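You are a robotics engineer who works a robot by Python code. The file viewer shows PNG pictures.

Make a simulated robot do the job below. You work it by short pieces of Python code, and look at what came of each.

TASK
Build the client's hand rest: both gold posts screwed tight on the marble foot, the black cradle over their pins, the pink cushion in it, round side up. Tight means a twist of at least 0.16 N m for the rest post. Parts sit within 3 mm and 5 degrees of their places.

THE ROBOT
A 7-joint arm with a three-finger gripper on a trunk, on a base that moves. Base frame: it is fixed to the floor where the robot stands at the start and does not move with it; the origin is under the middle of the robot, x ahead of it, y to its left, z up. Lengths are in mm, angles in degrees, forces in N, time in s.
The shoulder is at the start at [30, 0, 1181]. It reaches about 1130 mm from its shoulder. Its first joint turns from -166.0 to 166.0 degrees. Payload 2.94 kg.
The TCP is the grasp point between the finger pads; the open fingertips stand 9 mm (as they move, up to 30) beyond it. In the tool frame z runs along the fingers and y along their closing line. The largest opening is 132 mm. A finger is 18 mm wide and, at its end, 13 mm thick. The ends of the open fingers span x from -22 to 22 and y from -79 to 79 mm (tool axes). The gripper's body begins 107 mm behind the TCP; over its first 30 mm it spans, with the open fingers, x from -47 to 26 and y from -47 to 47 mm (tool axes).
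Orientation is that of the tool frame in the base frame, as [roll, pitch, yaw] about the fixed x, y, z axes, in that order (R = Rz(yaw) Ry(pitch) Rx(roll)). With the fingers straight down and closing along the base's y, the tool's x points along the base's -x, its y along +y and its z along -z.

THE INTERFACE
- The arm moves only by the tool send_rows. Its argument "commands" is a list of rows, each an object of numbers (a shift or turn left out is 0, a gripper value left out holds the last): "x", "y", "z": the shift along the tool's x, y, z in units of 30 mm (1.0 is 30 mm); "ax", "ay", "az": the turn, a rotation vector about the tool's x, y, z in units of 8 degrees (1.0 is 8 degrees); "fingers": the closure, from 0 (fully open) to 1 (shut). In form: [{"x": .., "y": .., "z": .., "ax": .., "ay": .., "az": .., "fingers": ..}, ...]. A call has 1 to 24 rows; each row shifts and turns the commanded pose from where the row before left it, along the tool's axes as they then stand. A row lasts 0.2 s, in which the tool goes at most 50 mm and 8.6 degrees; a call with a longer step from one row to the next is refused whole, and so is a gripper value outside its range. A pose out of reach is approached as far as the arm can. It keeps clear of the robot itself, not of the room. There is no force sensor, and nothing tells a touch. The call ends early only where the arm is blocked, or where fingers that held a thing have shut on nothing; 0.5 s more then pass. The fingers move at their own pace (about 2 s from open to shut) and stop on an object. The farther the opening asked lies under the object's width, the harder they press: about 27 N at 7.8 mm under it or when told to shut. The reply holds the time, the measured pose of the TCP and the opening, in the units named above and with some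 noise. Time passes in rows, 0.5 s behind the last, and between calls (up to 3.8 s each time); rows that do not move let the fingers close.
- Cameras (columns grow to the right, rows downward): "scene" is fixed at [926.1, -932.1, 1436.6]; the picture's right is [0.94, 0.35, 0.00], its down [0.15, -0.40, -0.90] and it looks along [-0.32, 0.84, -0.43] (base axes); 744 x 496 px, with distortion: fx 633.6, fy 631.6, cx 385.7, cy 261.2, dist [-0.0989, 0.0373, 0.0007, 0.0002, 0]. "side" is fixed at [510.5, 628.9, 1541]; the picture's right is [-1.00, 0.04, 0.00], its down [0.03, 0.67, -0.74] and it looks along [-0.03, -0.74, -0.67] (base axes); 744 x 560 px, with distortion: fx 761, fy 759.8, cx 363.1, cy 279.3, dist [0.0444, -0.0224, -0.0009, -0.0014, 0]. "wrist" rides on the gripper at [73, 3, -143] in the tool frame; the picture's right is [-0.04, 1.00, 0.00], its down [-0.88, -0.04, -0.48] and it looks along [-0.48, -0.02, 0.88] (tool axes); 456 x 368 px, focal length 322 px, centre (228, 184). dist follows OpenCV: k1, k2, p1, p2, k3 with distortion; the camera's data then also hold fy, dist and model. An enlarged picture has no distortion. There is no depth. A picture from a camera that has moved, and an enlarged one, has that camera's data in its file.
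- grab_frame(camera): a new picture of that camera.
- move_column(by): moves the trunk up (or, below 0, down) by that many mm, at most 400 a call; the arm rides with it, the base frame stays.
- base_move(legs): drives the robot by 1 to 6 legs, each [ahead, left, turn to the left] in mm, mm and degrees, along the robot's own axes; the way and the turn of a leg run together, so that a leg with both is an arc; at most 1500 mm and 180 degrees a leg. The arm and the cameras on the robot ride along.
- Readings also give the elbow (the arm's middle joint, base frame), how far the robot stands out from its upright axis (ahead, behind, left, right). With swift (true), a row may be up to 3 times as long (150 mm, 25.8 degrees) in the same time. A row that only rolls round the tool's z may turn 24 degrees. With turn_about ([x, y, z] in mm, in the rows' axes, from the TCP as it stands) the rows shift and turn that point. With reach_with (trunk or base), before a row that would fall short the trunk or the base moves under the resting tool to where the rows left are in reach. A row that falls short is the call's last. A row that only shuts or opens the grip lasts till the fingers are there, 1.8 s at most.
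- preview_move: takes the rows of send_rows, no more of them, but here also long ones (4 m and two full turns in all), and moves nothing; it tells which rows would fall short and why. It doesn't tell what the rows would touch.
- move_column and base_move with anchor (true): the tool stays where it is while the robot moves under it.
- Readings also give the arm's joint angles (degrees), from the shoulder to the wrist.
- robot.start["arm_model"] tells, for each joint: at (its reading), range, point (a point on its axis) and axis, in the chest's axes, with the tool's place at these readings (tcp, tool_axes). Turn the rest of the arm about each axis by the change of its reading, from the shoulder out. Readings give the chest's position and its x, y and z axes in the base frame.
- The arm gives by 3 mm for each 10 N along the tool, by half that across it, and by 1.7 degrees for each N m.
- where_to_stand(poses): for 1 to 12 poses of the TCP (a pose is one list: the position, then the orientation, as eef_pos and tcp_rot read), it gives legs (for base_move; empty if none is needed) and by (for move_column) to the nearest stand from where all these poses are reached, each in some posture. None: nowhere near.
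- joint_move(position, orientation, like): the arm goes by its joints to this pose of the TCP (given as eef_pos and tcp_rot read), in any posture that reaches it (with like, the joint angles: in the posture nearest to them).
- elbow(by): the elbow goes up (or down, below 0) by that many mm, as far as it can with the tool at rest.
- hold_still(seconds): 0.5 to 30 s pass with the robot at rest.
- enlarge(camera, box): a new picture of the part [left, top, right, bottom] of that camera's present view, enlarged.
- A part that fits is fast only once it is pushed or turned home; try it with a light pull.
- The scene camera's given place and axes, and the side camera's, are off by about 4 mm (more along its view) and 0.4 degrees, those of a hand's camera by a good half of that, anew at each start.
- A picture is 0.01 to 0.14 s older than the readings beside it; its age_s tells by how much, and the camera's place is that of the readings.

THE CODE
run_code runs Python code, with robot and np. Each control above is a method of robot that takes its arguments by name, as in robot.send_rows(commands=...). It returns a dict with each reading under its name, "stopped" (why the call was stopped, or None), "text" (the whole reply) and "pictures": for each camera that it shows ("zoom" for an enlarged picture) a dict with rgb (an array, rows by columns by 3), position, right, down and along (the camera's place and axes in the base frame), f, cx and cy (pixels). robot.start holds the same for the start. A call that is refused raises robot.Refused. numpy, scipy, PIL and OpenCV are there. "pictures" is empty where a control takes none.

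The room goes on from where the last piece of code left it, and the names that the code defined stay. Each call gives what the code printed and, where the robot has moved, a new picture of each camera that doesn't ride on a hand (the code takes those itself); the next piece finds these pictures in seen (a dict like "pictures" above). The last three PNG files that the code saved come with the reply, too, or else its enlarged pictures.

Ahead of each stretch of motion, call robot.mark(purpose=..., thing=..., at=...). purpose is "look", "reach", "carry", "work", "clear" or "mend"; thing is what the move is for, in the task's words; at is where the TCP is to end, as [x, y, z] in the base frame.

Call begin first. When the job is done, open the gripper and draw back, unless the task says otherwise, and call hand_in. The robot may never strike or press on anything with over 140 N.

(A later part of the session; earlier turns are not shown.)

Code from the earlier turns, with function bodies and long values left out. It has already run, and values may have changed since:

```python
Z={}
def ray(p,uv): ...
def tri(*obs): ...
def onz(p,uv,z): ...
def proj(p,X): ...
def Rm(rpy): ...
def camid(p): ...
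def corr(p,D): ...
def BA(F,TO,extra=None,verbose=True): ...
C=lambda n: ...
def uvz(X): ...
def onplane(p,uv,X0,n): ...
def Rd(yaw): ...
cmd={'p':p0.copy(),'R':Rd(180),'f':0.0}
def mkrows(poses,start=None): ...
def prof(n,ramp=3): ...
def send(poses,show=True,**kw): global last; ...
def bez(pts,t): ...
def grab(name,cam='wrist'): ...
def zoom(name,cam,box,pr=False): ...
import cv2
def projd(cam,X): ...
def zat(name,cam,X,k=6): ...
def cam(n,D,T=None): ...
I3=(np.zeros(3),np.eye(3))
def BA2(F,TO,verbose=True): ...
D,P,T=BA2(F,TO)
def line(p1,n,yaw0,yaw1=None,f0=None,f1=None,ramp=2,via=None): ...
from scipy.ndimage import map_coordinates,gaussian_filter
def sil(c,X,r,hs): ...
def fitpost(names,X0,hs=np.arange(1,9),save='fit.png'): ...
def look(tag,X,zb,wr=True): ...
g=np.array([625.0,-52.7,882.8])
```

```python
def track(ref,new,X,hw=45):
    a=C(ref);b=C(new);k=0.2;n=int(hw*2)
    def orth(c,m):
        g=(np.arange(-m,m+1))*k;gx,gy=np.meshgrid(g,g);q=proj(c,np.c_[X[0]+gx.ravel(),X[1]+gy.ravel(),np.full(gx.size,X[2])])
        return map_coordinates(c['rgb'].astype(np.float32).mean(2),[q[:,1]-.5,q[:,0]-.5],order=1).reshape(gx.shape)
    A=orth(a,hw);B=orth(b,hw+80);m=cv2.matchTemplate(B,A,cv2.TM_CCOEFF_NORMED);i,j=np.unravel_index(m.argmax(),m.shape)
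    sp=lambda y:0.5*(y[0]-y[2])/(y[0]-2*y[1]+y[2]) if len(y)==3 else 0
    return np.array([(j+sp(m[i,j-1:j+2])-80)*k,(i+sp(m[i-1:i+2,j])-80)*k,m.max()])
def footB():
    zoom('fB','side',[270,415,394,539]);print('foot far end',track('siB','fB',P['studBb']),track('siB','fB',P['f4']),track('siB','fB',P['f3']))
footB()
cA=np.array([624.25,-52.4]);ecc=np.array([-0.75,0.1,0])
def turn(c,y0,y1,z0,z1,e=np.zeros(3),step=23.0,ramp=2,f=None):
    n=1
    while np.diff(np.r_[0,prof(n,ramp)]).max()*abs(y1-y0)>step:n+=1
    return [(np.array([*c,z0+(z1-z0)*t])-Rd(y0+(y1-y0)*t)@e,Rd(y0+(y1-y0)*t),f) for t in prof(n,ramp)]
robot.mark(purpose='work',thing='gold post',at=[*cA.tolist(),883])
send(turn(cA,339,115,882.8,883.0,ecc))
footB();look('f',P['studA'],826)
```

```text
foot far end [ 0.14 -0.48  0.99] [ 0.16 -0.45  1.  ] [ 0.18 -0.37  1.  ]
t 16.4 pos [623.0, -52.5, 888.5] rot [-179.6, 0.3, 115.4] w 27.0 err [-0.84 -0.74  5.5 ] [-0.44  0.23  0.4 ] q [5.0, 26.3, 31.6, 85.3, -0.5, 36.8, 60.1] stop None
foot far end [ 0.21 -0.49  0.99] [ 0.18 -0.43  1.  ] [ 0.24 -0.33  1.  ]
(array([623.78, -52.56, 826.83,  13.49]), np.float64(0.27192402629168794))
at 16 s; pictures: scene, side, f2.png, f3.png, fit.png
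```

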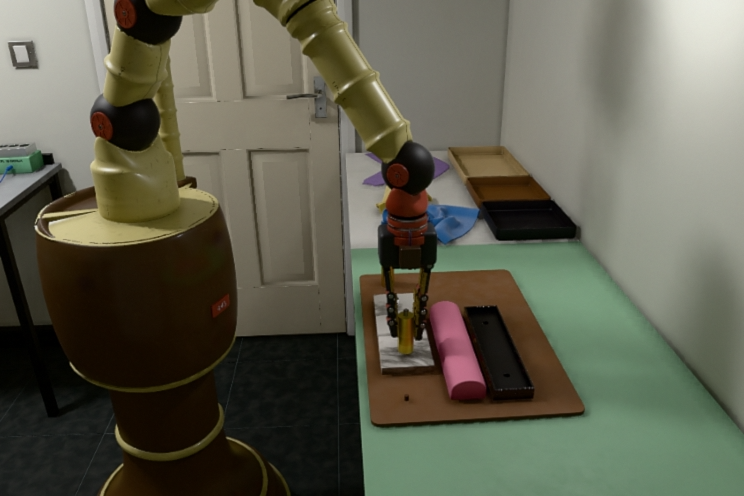

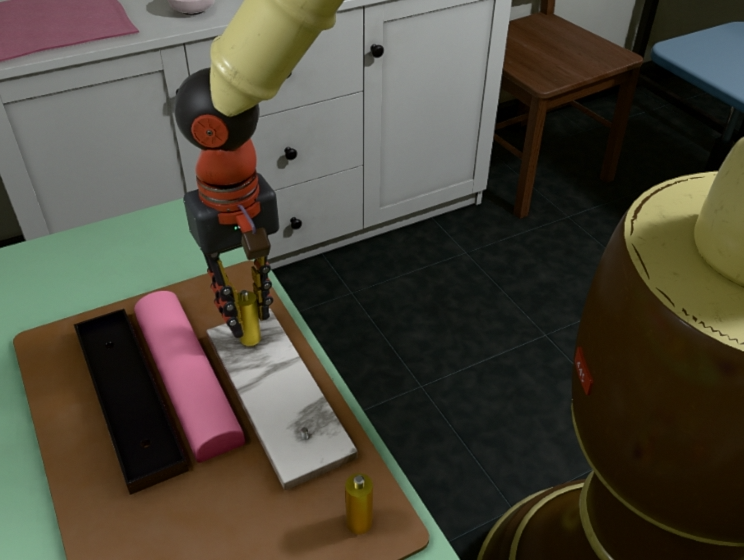

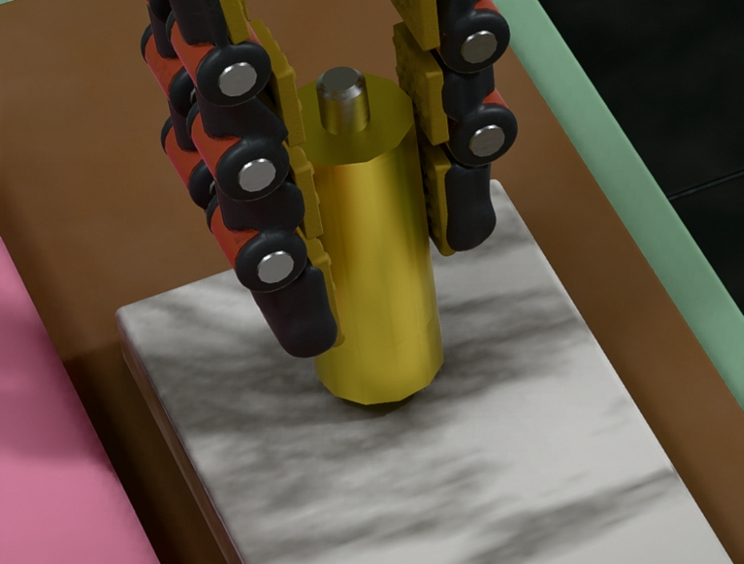

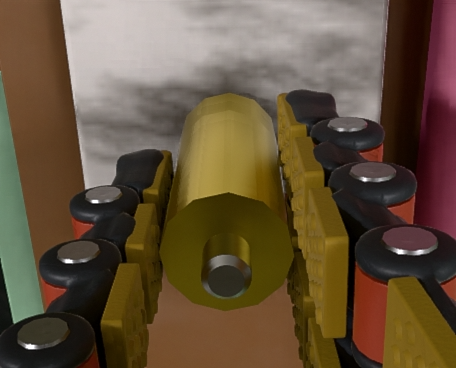

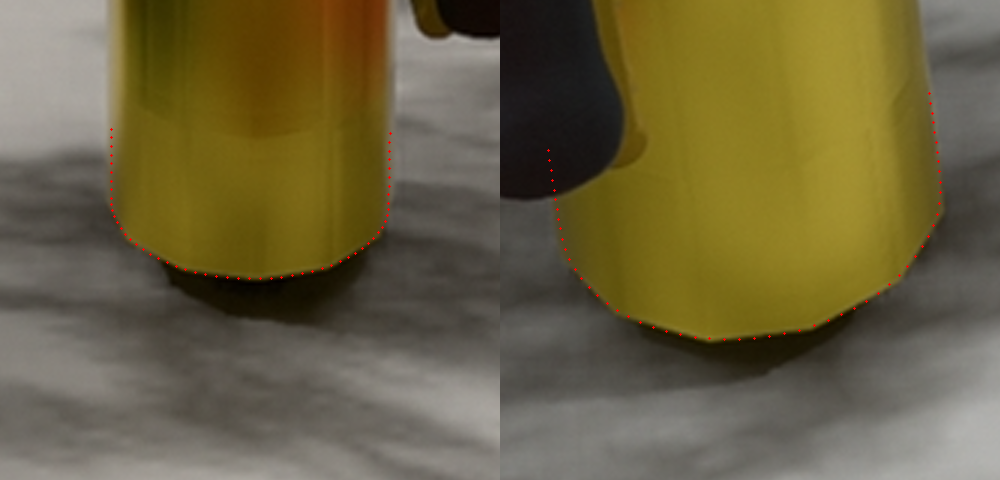

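```python
robot.mark(purpose='work',thing='gold post',at=[*cA.tolist(),885])
send(turn(cA,115,10,883,885,ecc))
footB();look('g',P['studA'],826)
```

```text
t 18.0 pos [624.3, -52.8, 889.2] rot [-179.7, 0.4, 10.0] w 27.0 err [-0.67 -0.63  4.2 ] [ 0.23  0.45 -0.  ] q [5.3, 26.3, 31.8, 84.8, 0.4, 37.2, 164.5] stop None
foot far end [ 0.24 -0.48  0.99] [ 0.21 -0.42  1.  ] [ 0.26 -0.31  1.  ]
(array([623.78, -52.54, 826.5 ,  13.5 ]), np.float64(0.48205745064636657))
at 18 s; pictures: scene, side, g2.png, g3.png, fit.png
```

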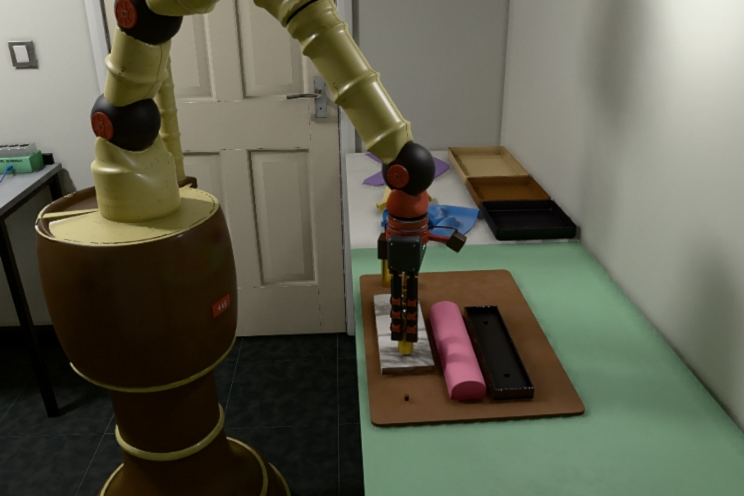

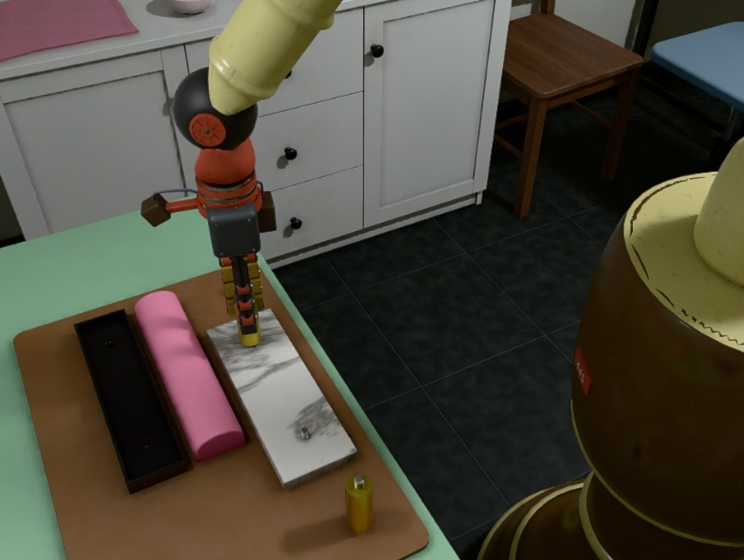

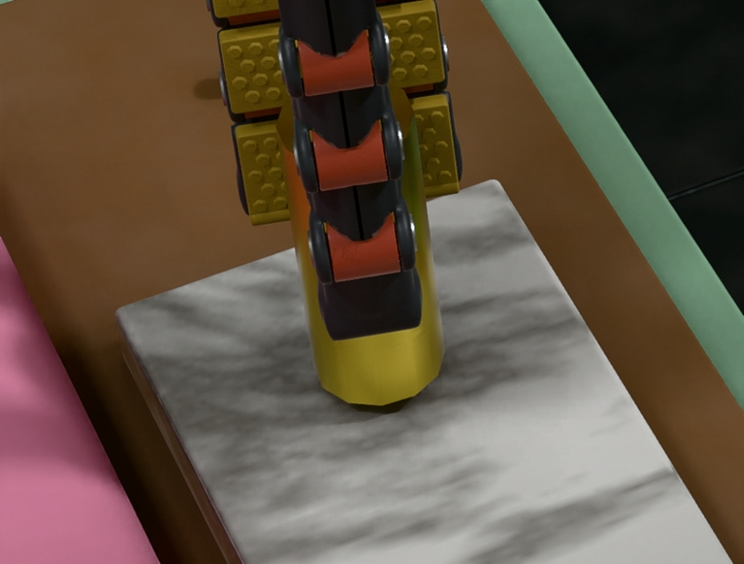

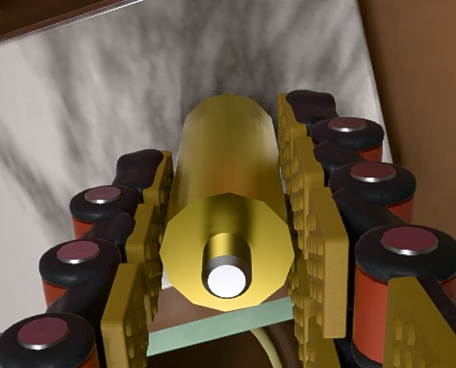

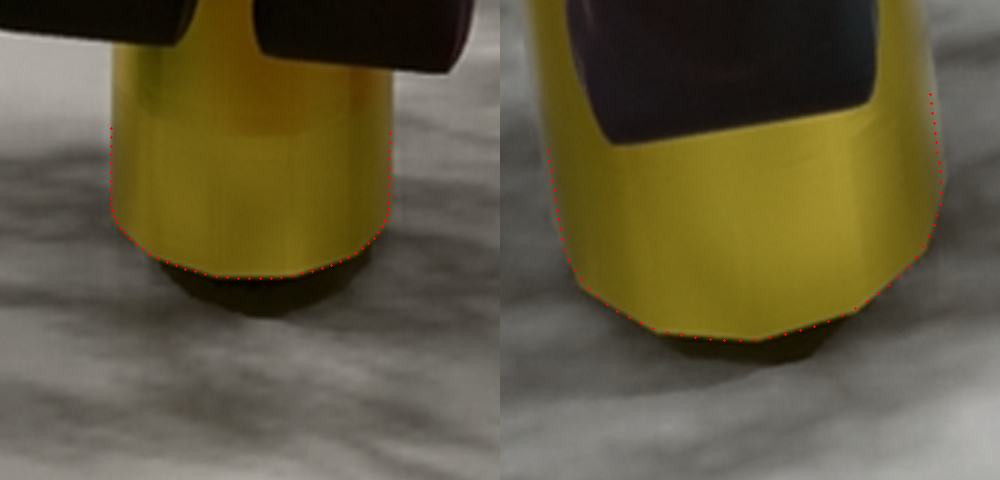

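```python
Z['g3']=dict(Z['siA'],f=4661.4,cx=329.2,cy=1611.8)
ecc=np.array([-0.4,0,0]);cA=np.array([624.4,-52.2])
def regrip(c,y0,y1):
    z=cmd['p'][2]
    robot.mark(purpose='work',thing='gold post',at=[*c.tolist(),float(z)])
    ps=[(cmd['p'],cmd['R'],0.69)]+turn(c,y0,y1,z,z,ecc,step=23.8);ps.append((ps[-1][0],ps[-1][1],0.9))
    return send(ps)
def screw(c,y0,y1,push=0,**k):
    z=cmd['p'][2];z1=z-1.25*(y0-y1)/360-push
    robot.mark(purpose='work',thing='gold post',at=[*c.tolist(),float(z1)])
    return send(turn(c,y0,y1,z,z1,ecc,**k))
r=regrip(cA,10,339)
if not r['stopped'] and r['gripper_width']<29:
    screw(cA,339,10)
footB();look('h',P['studA'],825)
```

```text
t 23.1 pos [623.8, -52.4, 888.7] rot [179.8, 0.1, -21.3] w 27.2 err [-0.97 -0.06  3.7 ] [-0.15  0.17 -0.3 ] q [5.0, 25.7, 32.5, 84.8, -0.4, 36.9, -163.4] stop None
t 26.7 pos [623.1, -51.8, 885.4] rot [179.9, -0.1, 9.9] w 27.2 err [-1.69  0.33  1.54] [-0.08 -0.12 -0.1 ] q [5.1, 25.4, 33.2, 84.6, -0.2, 36.4, 165.3] stop None
foot far end [ 0.25 -0.43  0.99] [ 0.23 -0.36  1.  ] [ 0.23 -0.29  1.  ]
(array([623.87, -52.45, 825.28,  13.43]), np.float64(0.37726395236839894))
at 27 s; pictures: scene, side, h2.png, h3.png, fit.png
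```

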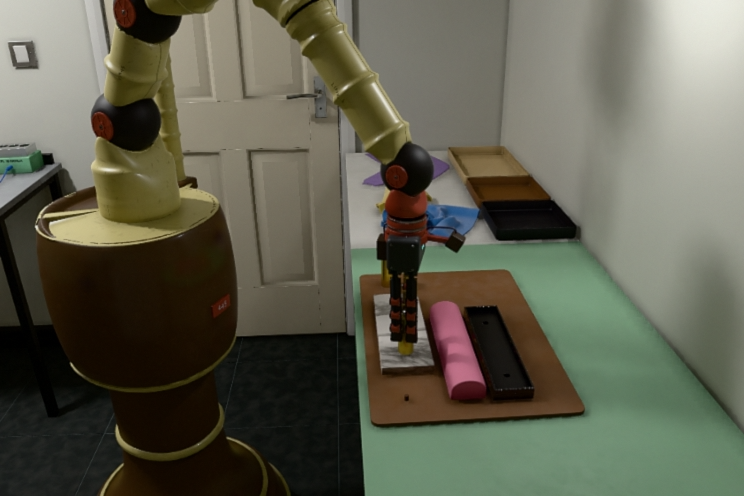

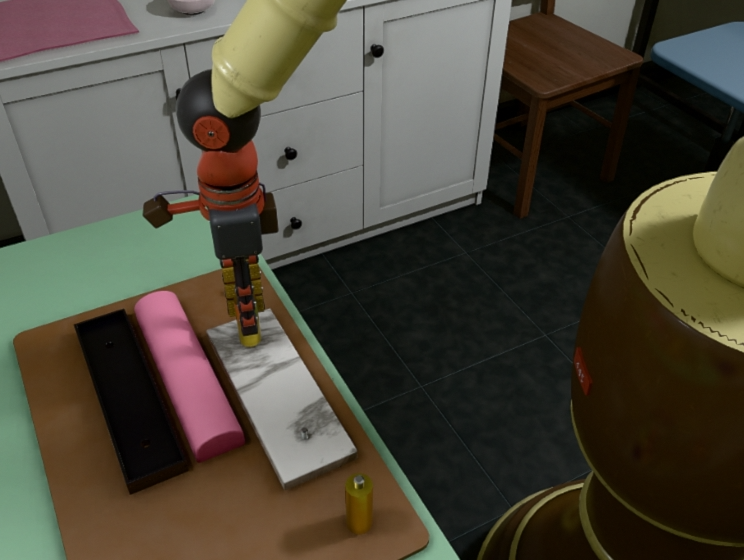

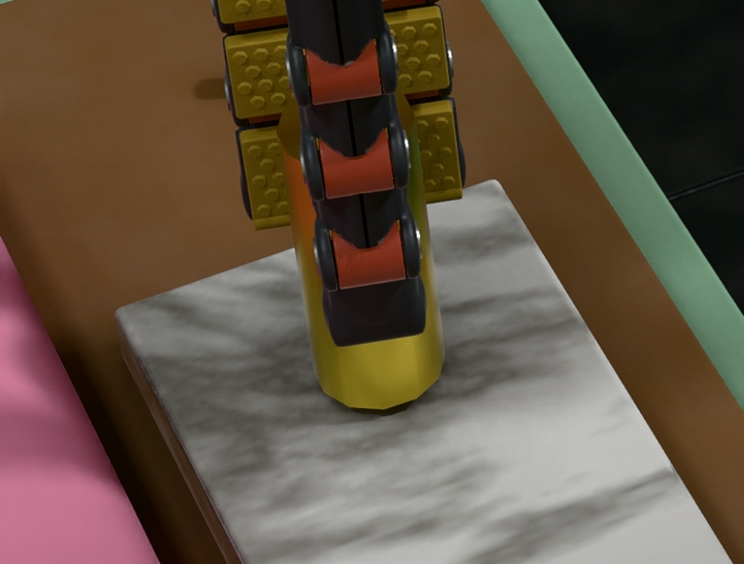

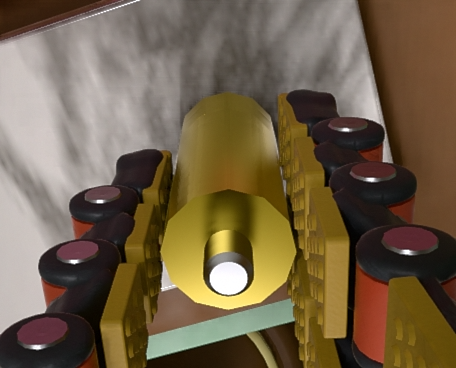

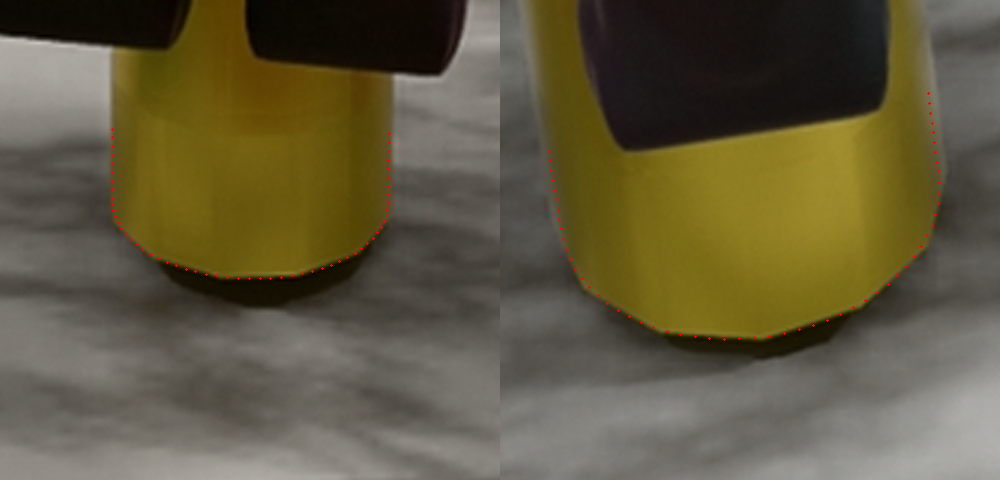

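```python
ecc=np.array([-0.1,0,0]);cA=np.array([624.7,-52.2])
r=regrip(cA,10,339)
if not r['stopped'] and r['gripper_width']<29:
    screw(cA,339,10)
footB();look('i',P['studA'],824)
```

```text
t 32.1 pos [623.9, -52.7, 884.2] rot [179.7, 0.1, -20.9] w 27.2 err [-0.89 -0.46  0.34] [-0.24  0.2   0.1 ] q [5.1, 25.5, 33.5, 84.2, -0.2, 36.6, -164.1] stop None
t 35.7 pos [623.5, -51.8, 883.4] rot [180.0, 0.1, 10.0] w 27.2 err [-1.3   0.38  0.68] [-0.02  0.1  -0.  ] q [5.2, 25.2, 34.0, 84.0, 0.0, 36.5, 165.0] stop None
foot far end [ 0.24 -0.4   0.99] [ 0.22 -0.32  1.  ] [ 0.23 -0.26  1.  ]
(array([623.88, -52.39, 824.14,  13.41]), np.float64(0.2701810246809975))
at 36 s; pictures: scene, side, i2.png, i3.png, fit.png
```

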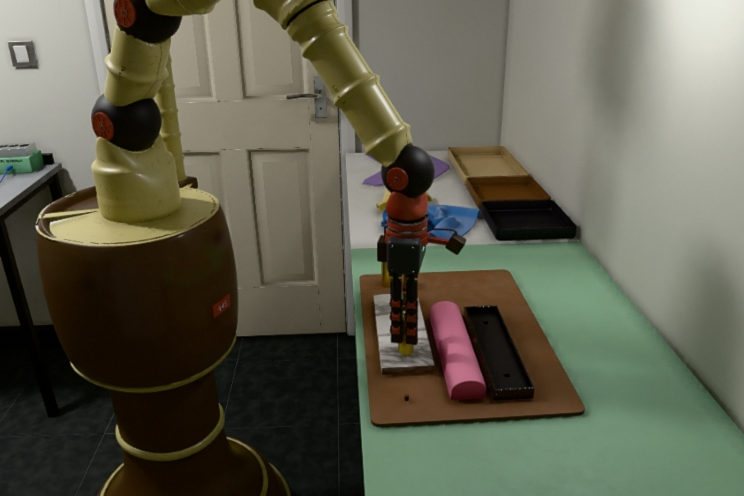

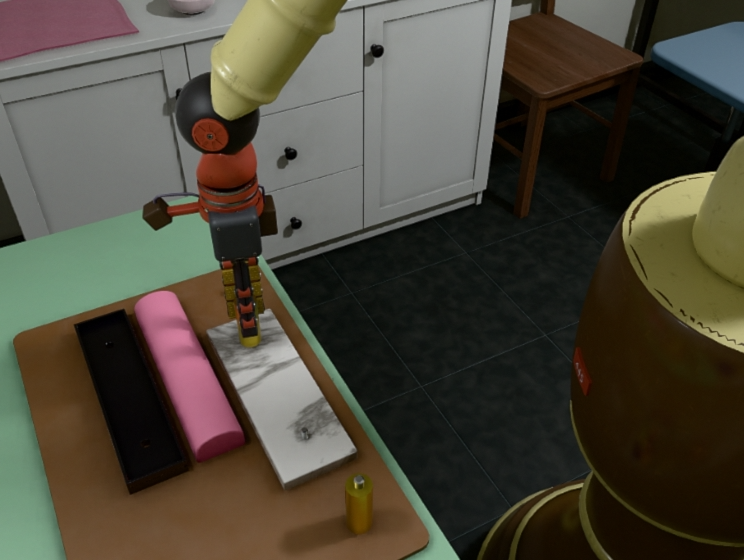

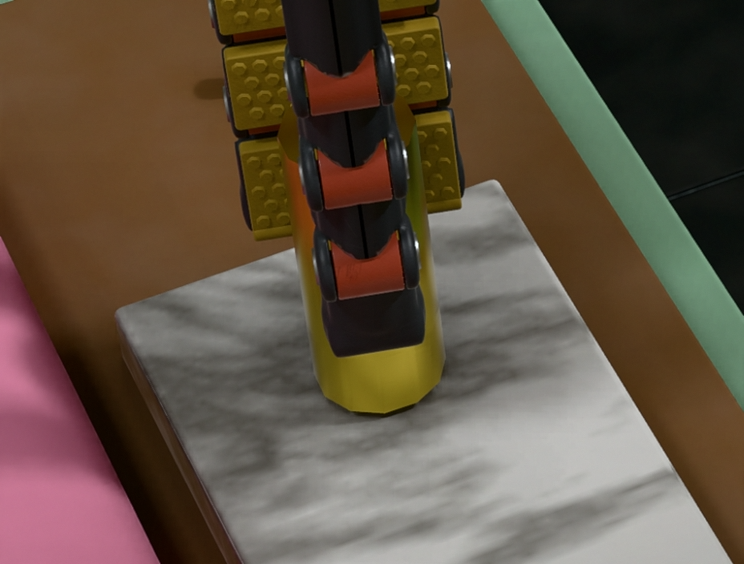

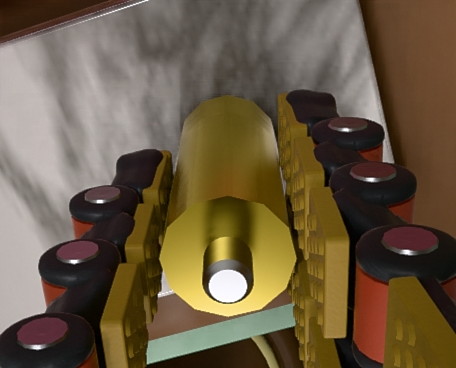

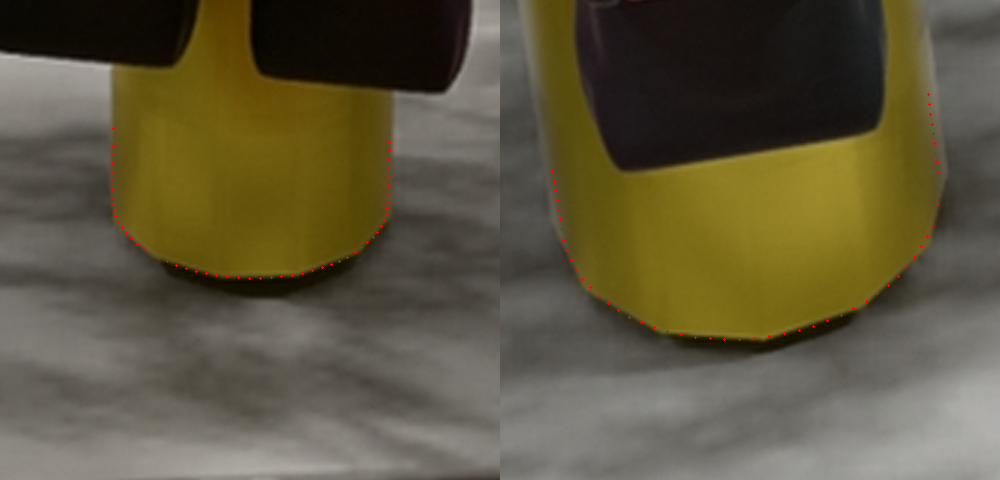

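```python
r=regrip(cA,10,339)
if not r['stopped'] and r['gripper_width']<29:
    screw(cA,339,10)
footB();look('j',P['studA'],823)
```

```text
t 41.1 pos [624.4, -51.5, 883.5] rot [179.8, 0.1, -20.9] w 27.2 err [-0.39  0.74  0.78] [-0.15  0.16  0.1 ] q [5.1, 26.6, 32.2, 84.8, -0.2, 36.3, -164.1] stop None
t 44.8 pos [624.4, -52.4, 882.1] rot [180.0, -0.1, 9.7] w 27.2 err [-0.4  -0.22  0.53] [ 0.02 -0.1  -0.3 ] q [5.1, 26.0, 33.0, 84.7, 0.1, 35.9, 165.0] stop None
foot far end [ 0.25 -0.41  0.99] [ 0.22 -0.33  1.  ] [ 0.23 -0.26  1.  ]
(array([623.87, -52.39, 823.05,  13.43]), np.float64(0.26264878157927996))
at 45 s; pictures: scene, side, j2.png, j3.png, fit.png
```

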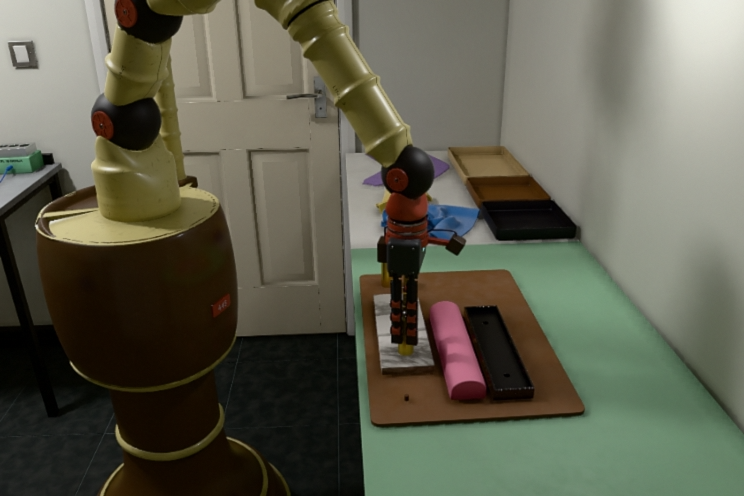

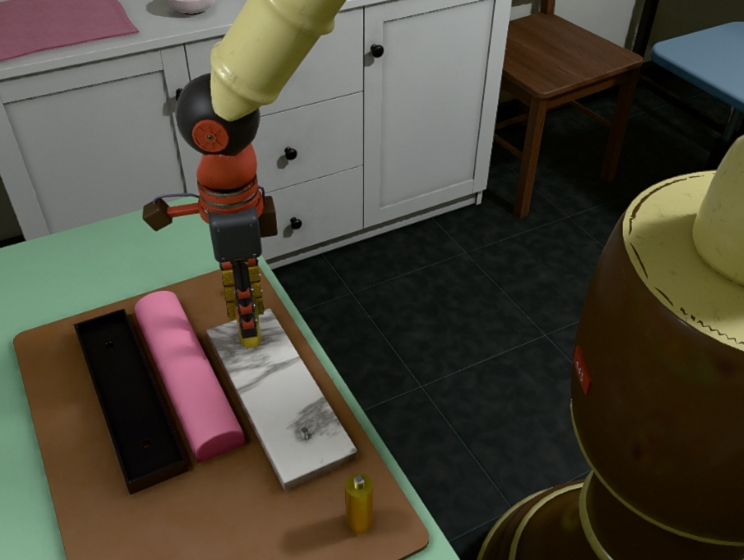

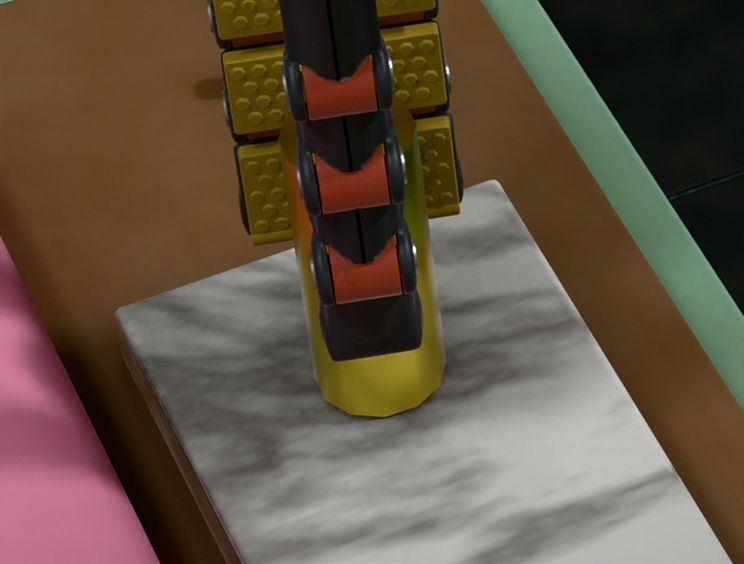

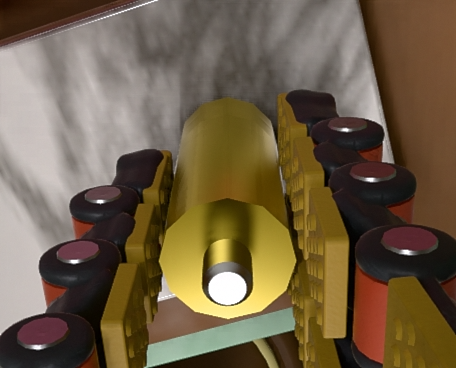

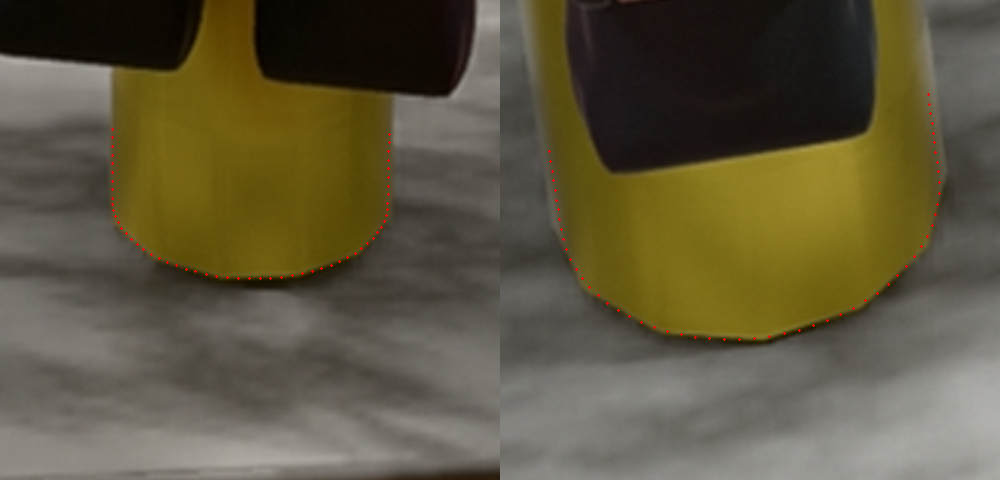

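```python
def polyang(n,ztop,c0=(0,0)):
    c=cam(n,D,I3);im=gaussian_filter(Z[n]['rgb'].astype(float),(0.8,0.8,0))
    def score(x):
        sc=0;k=np.arange(12)[:,None];t=np.linspace(.1,.9,7)[None,:]
        a=np.radians(x[2]+30*k);b=a+np.radians(30);m=a+np.radians(15)
        px=x[0]+x[3]*(np.cos(a)*(1-t)+np.cos(b)*t);py=x[1]+x[3]*(np.sin(a)*(1-t)+np.sin(b)*t);V=[]
        for d in(-.2,.2):
            q=proj(c,np.c_[(px+d*np.cos(m)).ravel(),(py+d*np.sin(m)).ravel(),np.full(px.size,ztop)])
            V.append(np.array([map_coordinates(im[...,j],[q[:,1]-.5,q[:,0]-.5],order=1) for j in range(3)]))
        return -np.sqrt(np.linalg.norm(V[0]-V[1],axis=0)).mean()
    from scipy.optimize import minimize
    g=sorted([(score([a,b,t,r_]),a,b,t,r_) for a in np.arange(-2,2.1,.5) for b in np.arange(-1,1.1,.5) for t in(0,10,20) for r_ in (13.8,14.1)])[:6]
    o=min([minimize(score,x[1:],method='Nelder-Mead',options={'initial_simplex':np.array(x[1:])+np.vstack([np.zeros(4),np.diag([.3,.3,5,.2])])}) for x in g],key=lambda o:o.fun)
    o.x[2]%=30;return o.x
for n,z in[('g3',-8),('h3',-9),('i3',-10.5),('j3',-10.5)]:
    if n!='g3':print(n,polyang(n,z))
z=cmd['p'][2]
robot.mark(purpose='work',thing='gold post',at=[*cA.tolist(),float(z)])
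r=send([(cmd['p'],cmd['R'],0.69)]+turn(cA,10,339,z,z,ecc,step=23.8))
off=r['gripper_width']-132*.31;fl=1-(25.3-off)/132;print(off,fl)
r=send([(cmd['p'],cmd['R'],fl)])
zoom('k0','wrist',[128,70,328,231]);print(polyang('k0',-10.5))
screw(cA,339,229)
footB();look('k',P['studA'],823);print(polyang('k3',-10.5))
```

```text
h3 [ 0.53  0.24  2.32 14.1 ]
i3 [-0.23  0.11  2.33 14.13]
j3 [-0.77  0.03  2.43 14.15]
t 49.0 pos [624.3, -52.4, 882.2] rot [-179.9, -0.2, -20.6] w 41.0 err [-0.49 -0.16  0.63] [ 0.02 -0.22  0.4 ] q [5.1, 25.9, 33.5, 84.3, 0.0, 35.8, -164.5] stop None
0.0799999999999983 0.808939393939394
t 50.0 pos [624.4, -52.4, 882.6] rot [179.8, -0.1, -21.0] w 27.5 err [-0.39 -0.16  1.03] [-0.22 -0.02 -0.  ] q [5.1, 25.9, 33.4, 84.3, -0.1, 36.0, -164.1] stop None
[-0.22  0.25  0.98 14.05]
t 51.6 pos [624.3, -52.3, 882.4] rot [-179.6, 0.0, -131.3] w 27.5 err [-0.33 -0.02  1.21] [-0.26 -0.3  -0.3 ] q [5.0, 25.6, 33.8, 84.3, -0.4, 35.7, -53.4] stop None
foot far end [ 0.23 -0.38  0.99] [ 0.21 -0.3   1.  ] [ 0.23 -0.23  1.  ]
(array([623.77, -52.42, 822.89,  13.59]), np.float64(0.25348337529250575))
[ 0.81 -0.2  22.8  14.18]
at 52 s; pictures: scene, side, k2.png, k3.png, fit.png
```

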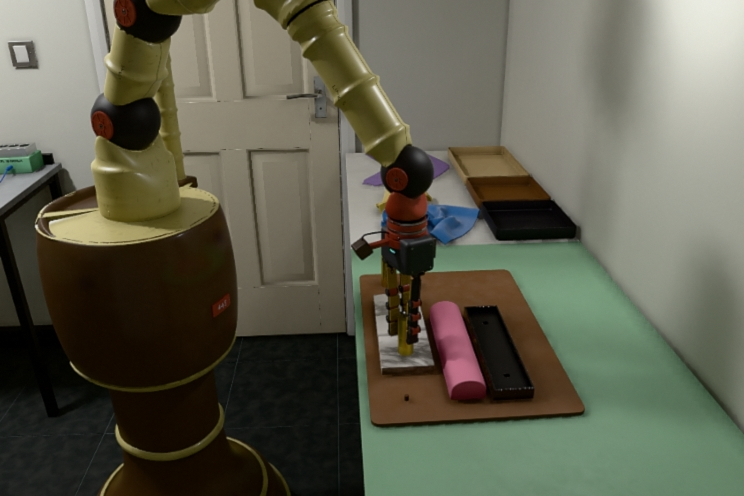

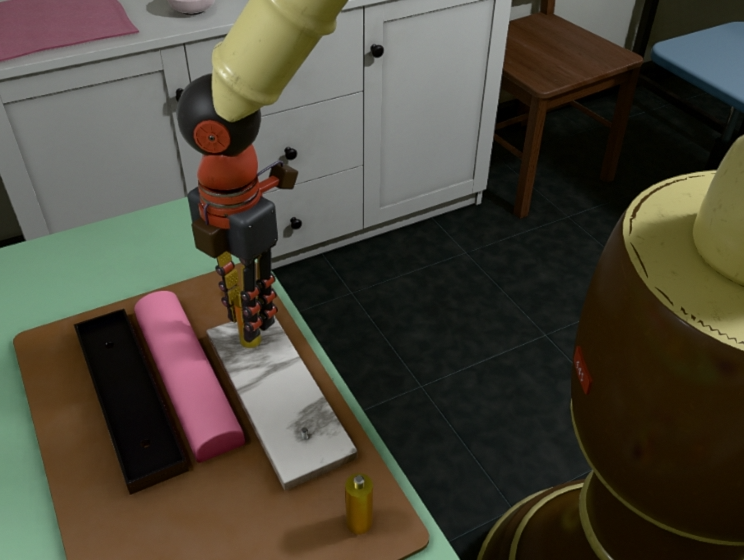

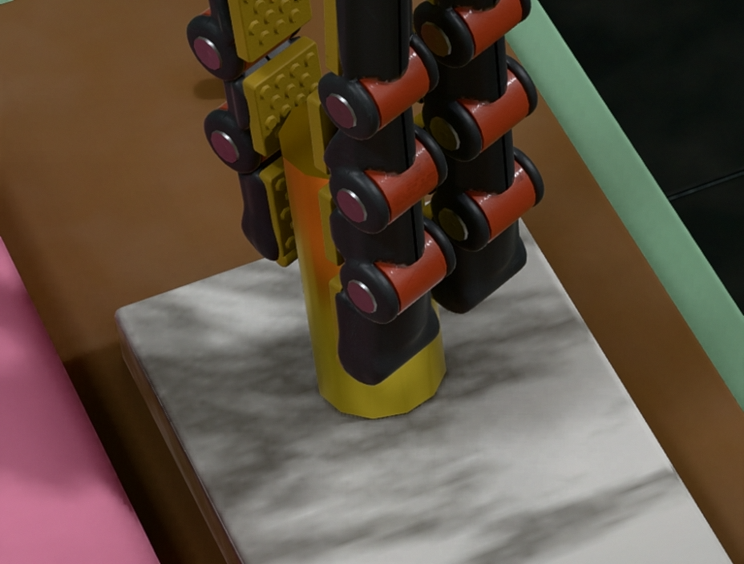

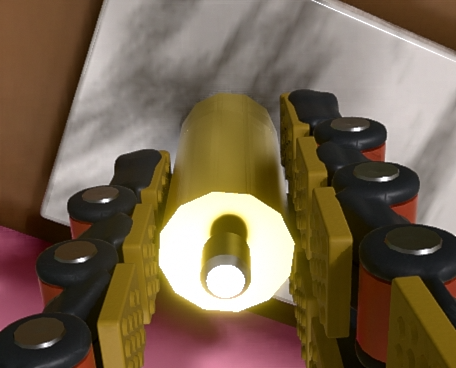

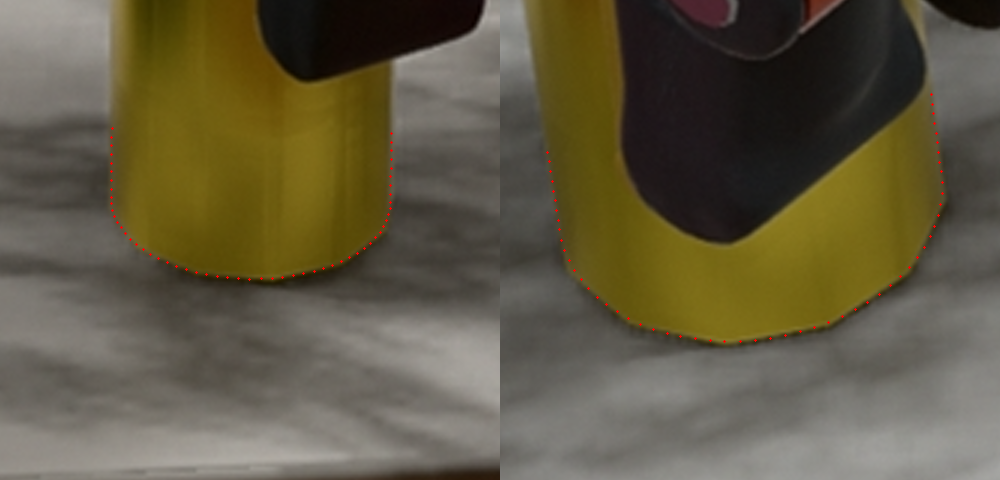

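```python
robot.mark(purpose='work',thing='gold post',at=[*cA.tolist(),float(cmd['p'][2])])
z=cmd['p'][2]
send([(cmd['p'],cmd['R'],0.9)]+turn(cA,229,222,z,z,ecc,step=3.6,ramp=1))
footB();look('l',P['studA'],823);print(polyang('l3',-10.5))
```

```text
t 53.0 pos [624.4, -52.4, 882.4] rot [-179.9, -0.1, -137.6] w 27.5 err [-0.23 -0.13  1.21] [-0.14  0.01  0.4 ] q [5.1, 25.8, 33.6, 84.0, -0.1, 36.1, -47.5] stop None
foot far end [ 0.22 -0.35  0.99] [ 0.18 -0.28  1.  ] [ 0.23 -0.21  1.  ]
(array([623.9 , -52.35, 822.85,  13.56]), np.float64(0.2580119470258513))
[ 0.74  0.   21.85 14.16]
at 53 s; pictures: scene, side, l2.png, l3.png, fit.png
```

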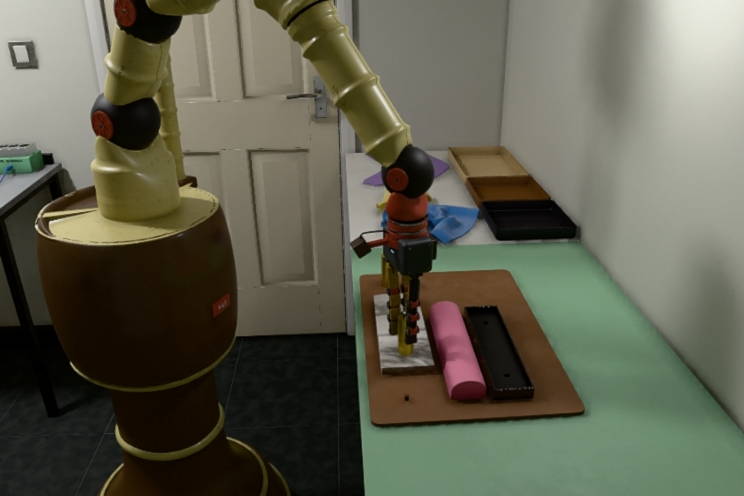

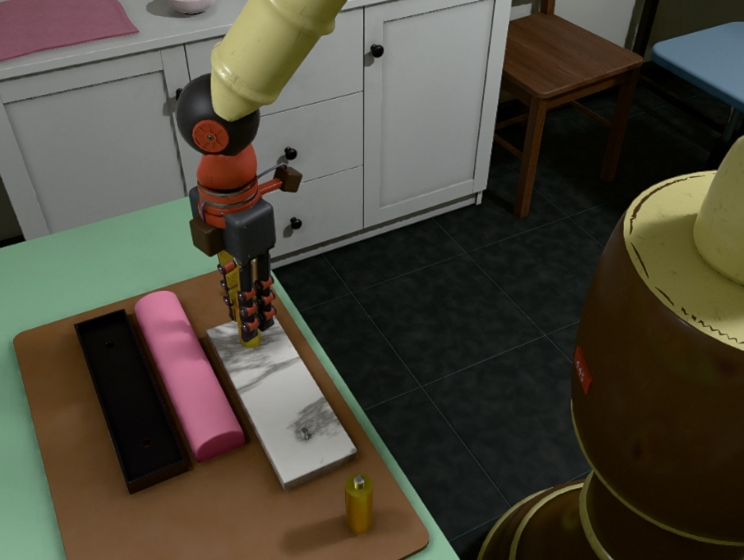

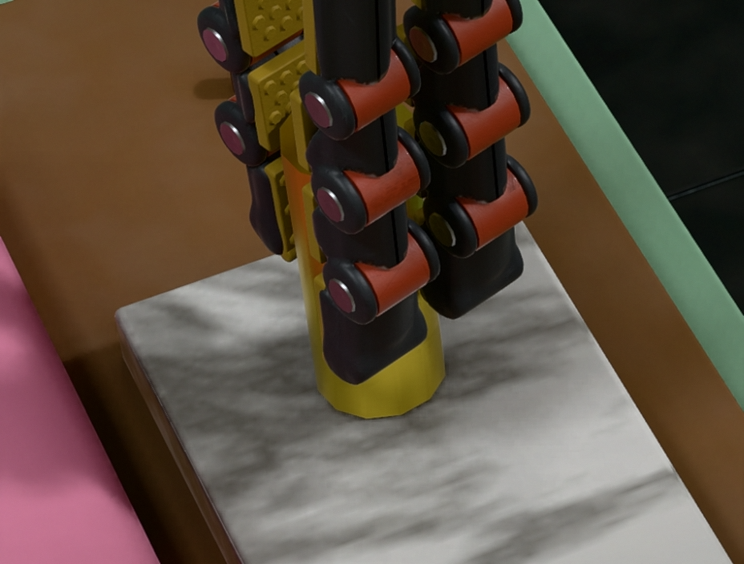

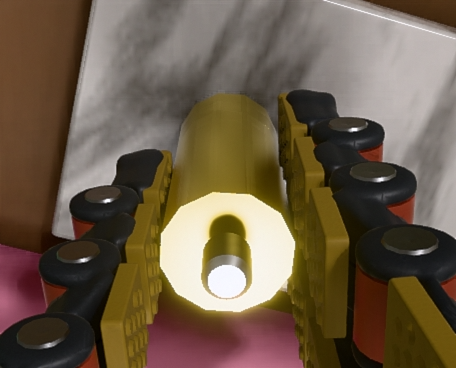

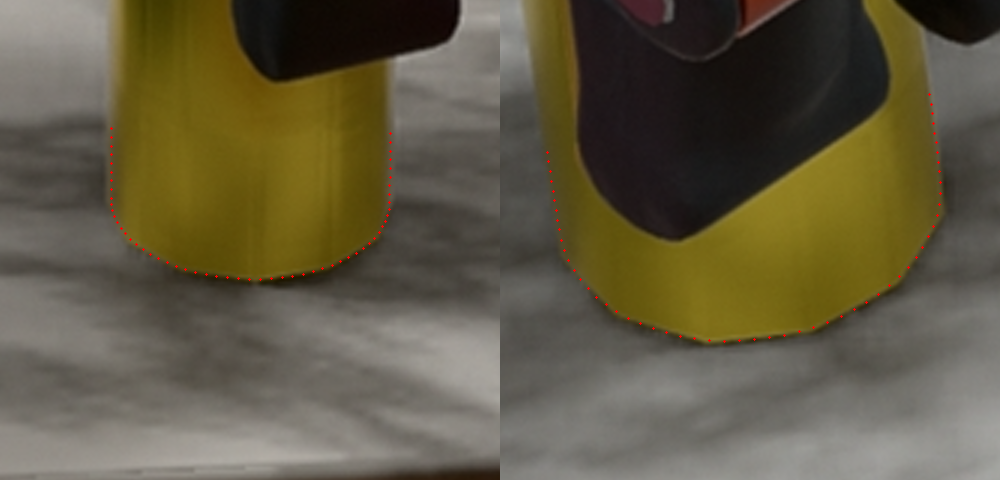

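```python
a0=21.85;y=222
for i in range(10):
    z=cmd['p'][2];r=send(turn(cA,y,y-5.5,z,z-.02,ecc,step=6,ramp=1));y-=5.5
    zoom('fB','side',[270,415,394,539]);tb=track('siB','fB',P['studBb'])
    zoom('m3','wrist',[128,70,328,231]);pa=polyang('m3',-10.5);sl=(a0-pa[2]+15)%30-15;a0=pa[2]
    print(y,tb,pa,sl)
    if r['stopped'] or tb[2]<.9 or np.linalg.norm(tb[:2]-[.22,-.35])>.8 or sl>3.5:break
look('m',P['studA'],823)
```

```text
t 53.6 pos [624.3, -52.5, 882.3] rot [-179.8, -0.3, -143.2] w 27.1 err [-0.32 -0.24  1.13] [-0.34  0.12  0.3 ] q [5.0, 25.8, 33.6, 84.0, -0.4, 36.3, -41.4] stop None
216.5 [ 0.23 -0.34  0.99] [ 0.66  0.05 20.9  14.17] 0.9489893638479074
t 54.2 pos [624.2, -52.5, 882.3] rot [-179.7, 0.0, -148.5] w 27.1 err [-0.41 -0.25  1.15] [-0.26 -0.16  0.5 ] q [5.0, 25.6, 33.7, 84.2, -0.4, 35.9, -36.2] stop None
211.0 [ 0.22 -0.32  0.99] [ 0.7  -0.06 20.09 14.17] 0.8102816763719716
t 54.8 pos [624.0, -52.7, 882.3] rot [-179.9, 0.1, -153.8] w 27.1 err [-0.61 -0.46  1.17] [-0.05 -0.13  0.7 ] q [5.1, 25.7, 33.7, 84.2, 0.0, 35.9, -31.3] stop None
205.5 [ 0.22 -0.3   0.99] [ 0.19  0.08 18.19 14.13] 1.8971906616901215
t 55.3 pos [624.0, -52.7, 882.3] rot [-179.8, 0.0, -159.0] w 27.1 err [-0.61 -0.47  1.19] [-0.19 -0.07  1.  ] q [5.1, 25.7, 33.7, 84.2, -0.3, 36.0, -25.7] stop None
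200.0 [ 0.22 -0.28  0.99] [ 0.21  0.01 17.04 14.13] 1.150517870710683
t 56.0 pos [623.4, -52.8, 881.9] rot [-179.9, -0.1, -164.9] w 27.2 err [-1.2  -0.57  0.81] [-0.12  0.07  0.6 ] q [5.1, 25.7, 33.7, 84.1, -0.2, 36.2, -20.0] stop None
194.5 [ 0.21 -0.26  0.99] [-0.3   0.08 11.58 14.12] 5.463854413066308
(array([623.74, -52.31, 822.8 ,  13.56]), np.float64(0.2698526918056166))
at 56 s; pictures: scene, side, m2.png, m3.png, fit.png
```

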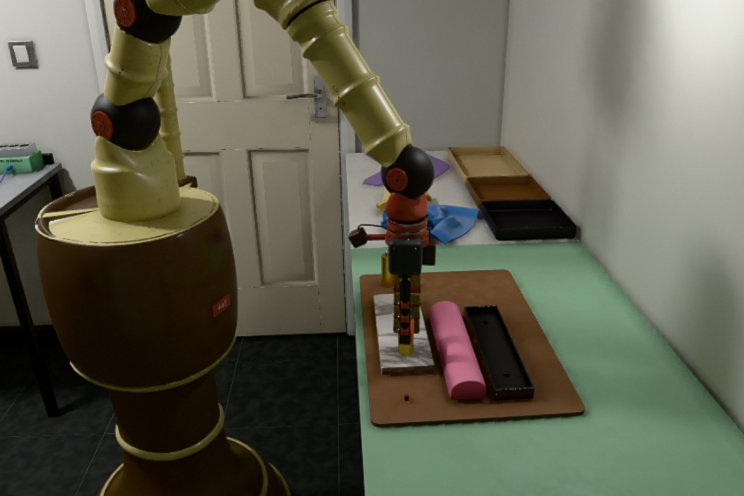

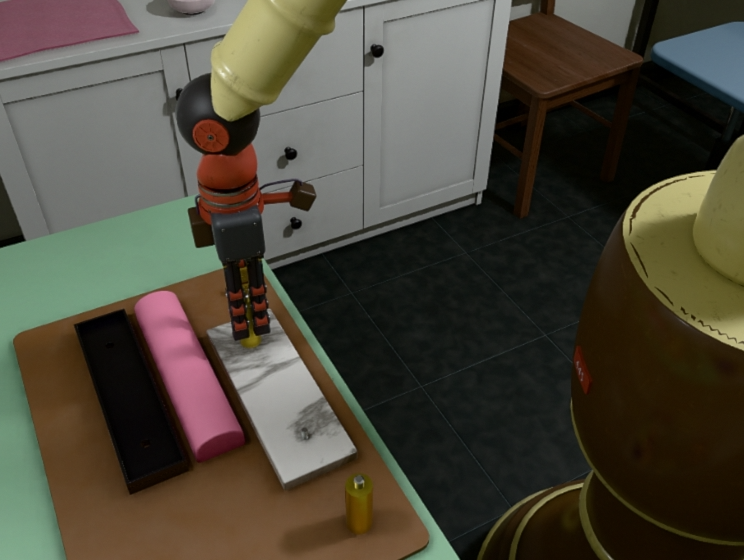

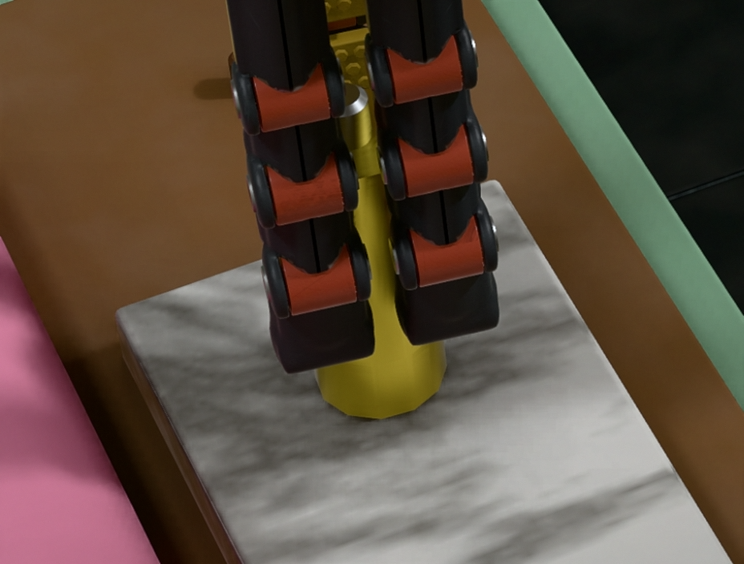

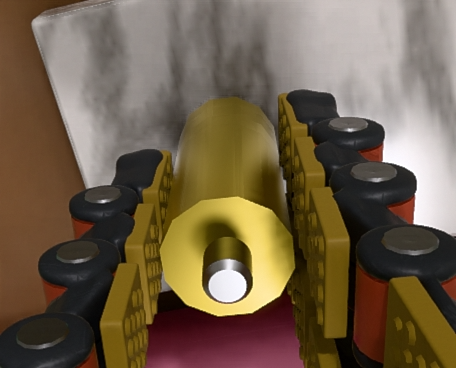

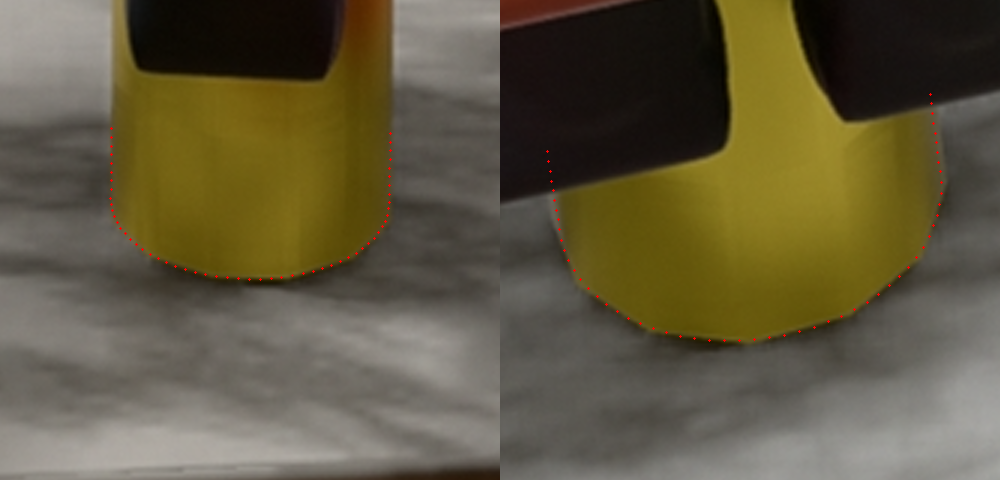

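```python
z=cmd['p'][2];r=send(turn(cA,y,y-5.5,z,z,ecc,step=6,ramp=1));y-=5.5
footB();zoom('m3','wrist',[128,70,328,231]);pa=polyang('m3',-10.5);print(y,pa,(a0-pa[2]+15)%30-15)
print(P['topB'],P['pinB'])
rows=mkrows([(np.array([624,-52,950.]),Rd(200)),(np.array([560,70,970.]),Rd(280)),(np.array([494.8,201.5,930]),Rd(362)),(np.array([494.8,201.5,868]),Rd(362)),(np.array([552.8,101.5,890]),Rd(355))])
print(robot.preview_move(commands=rows)['text'])
```

```text
t 56.6 pos [623.9, -52.6, 881.9] rot [-179.9, -0.4, -170.5] w 27.2 err [-0.7  -0.38  0.81] [-0.16  0.38  0.5 ] q [5.0, 25.8, 33.6, 84.0, -0.4, 36.4, -14.4] stop None
foot far end [ 0.21 -0.26  0.99] [ 0.22 -0.17  1.  ] [ 0.25 -0.1   1.  ]
189.0 [ 0.24 -0.06  5.67 14.11] 5.90911327246814
[494.13 201.73 876.69] [494.17 201.48 887.56]
every row is in reach
at 57 s; pictures: scene, side, fB.png, m3.png
```

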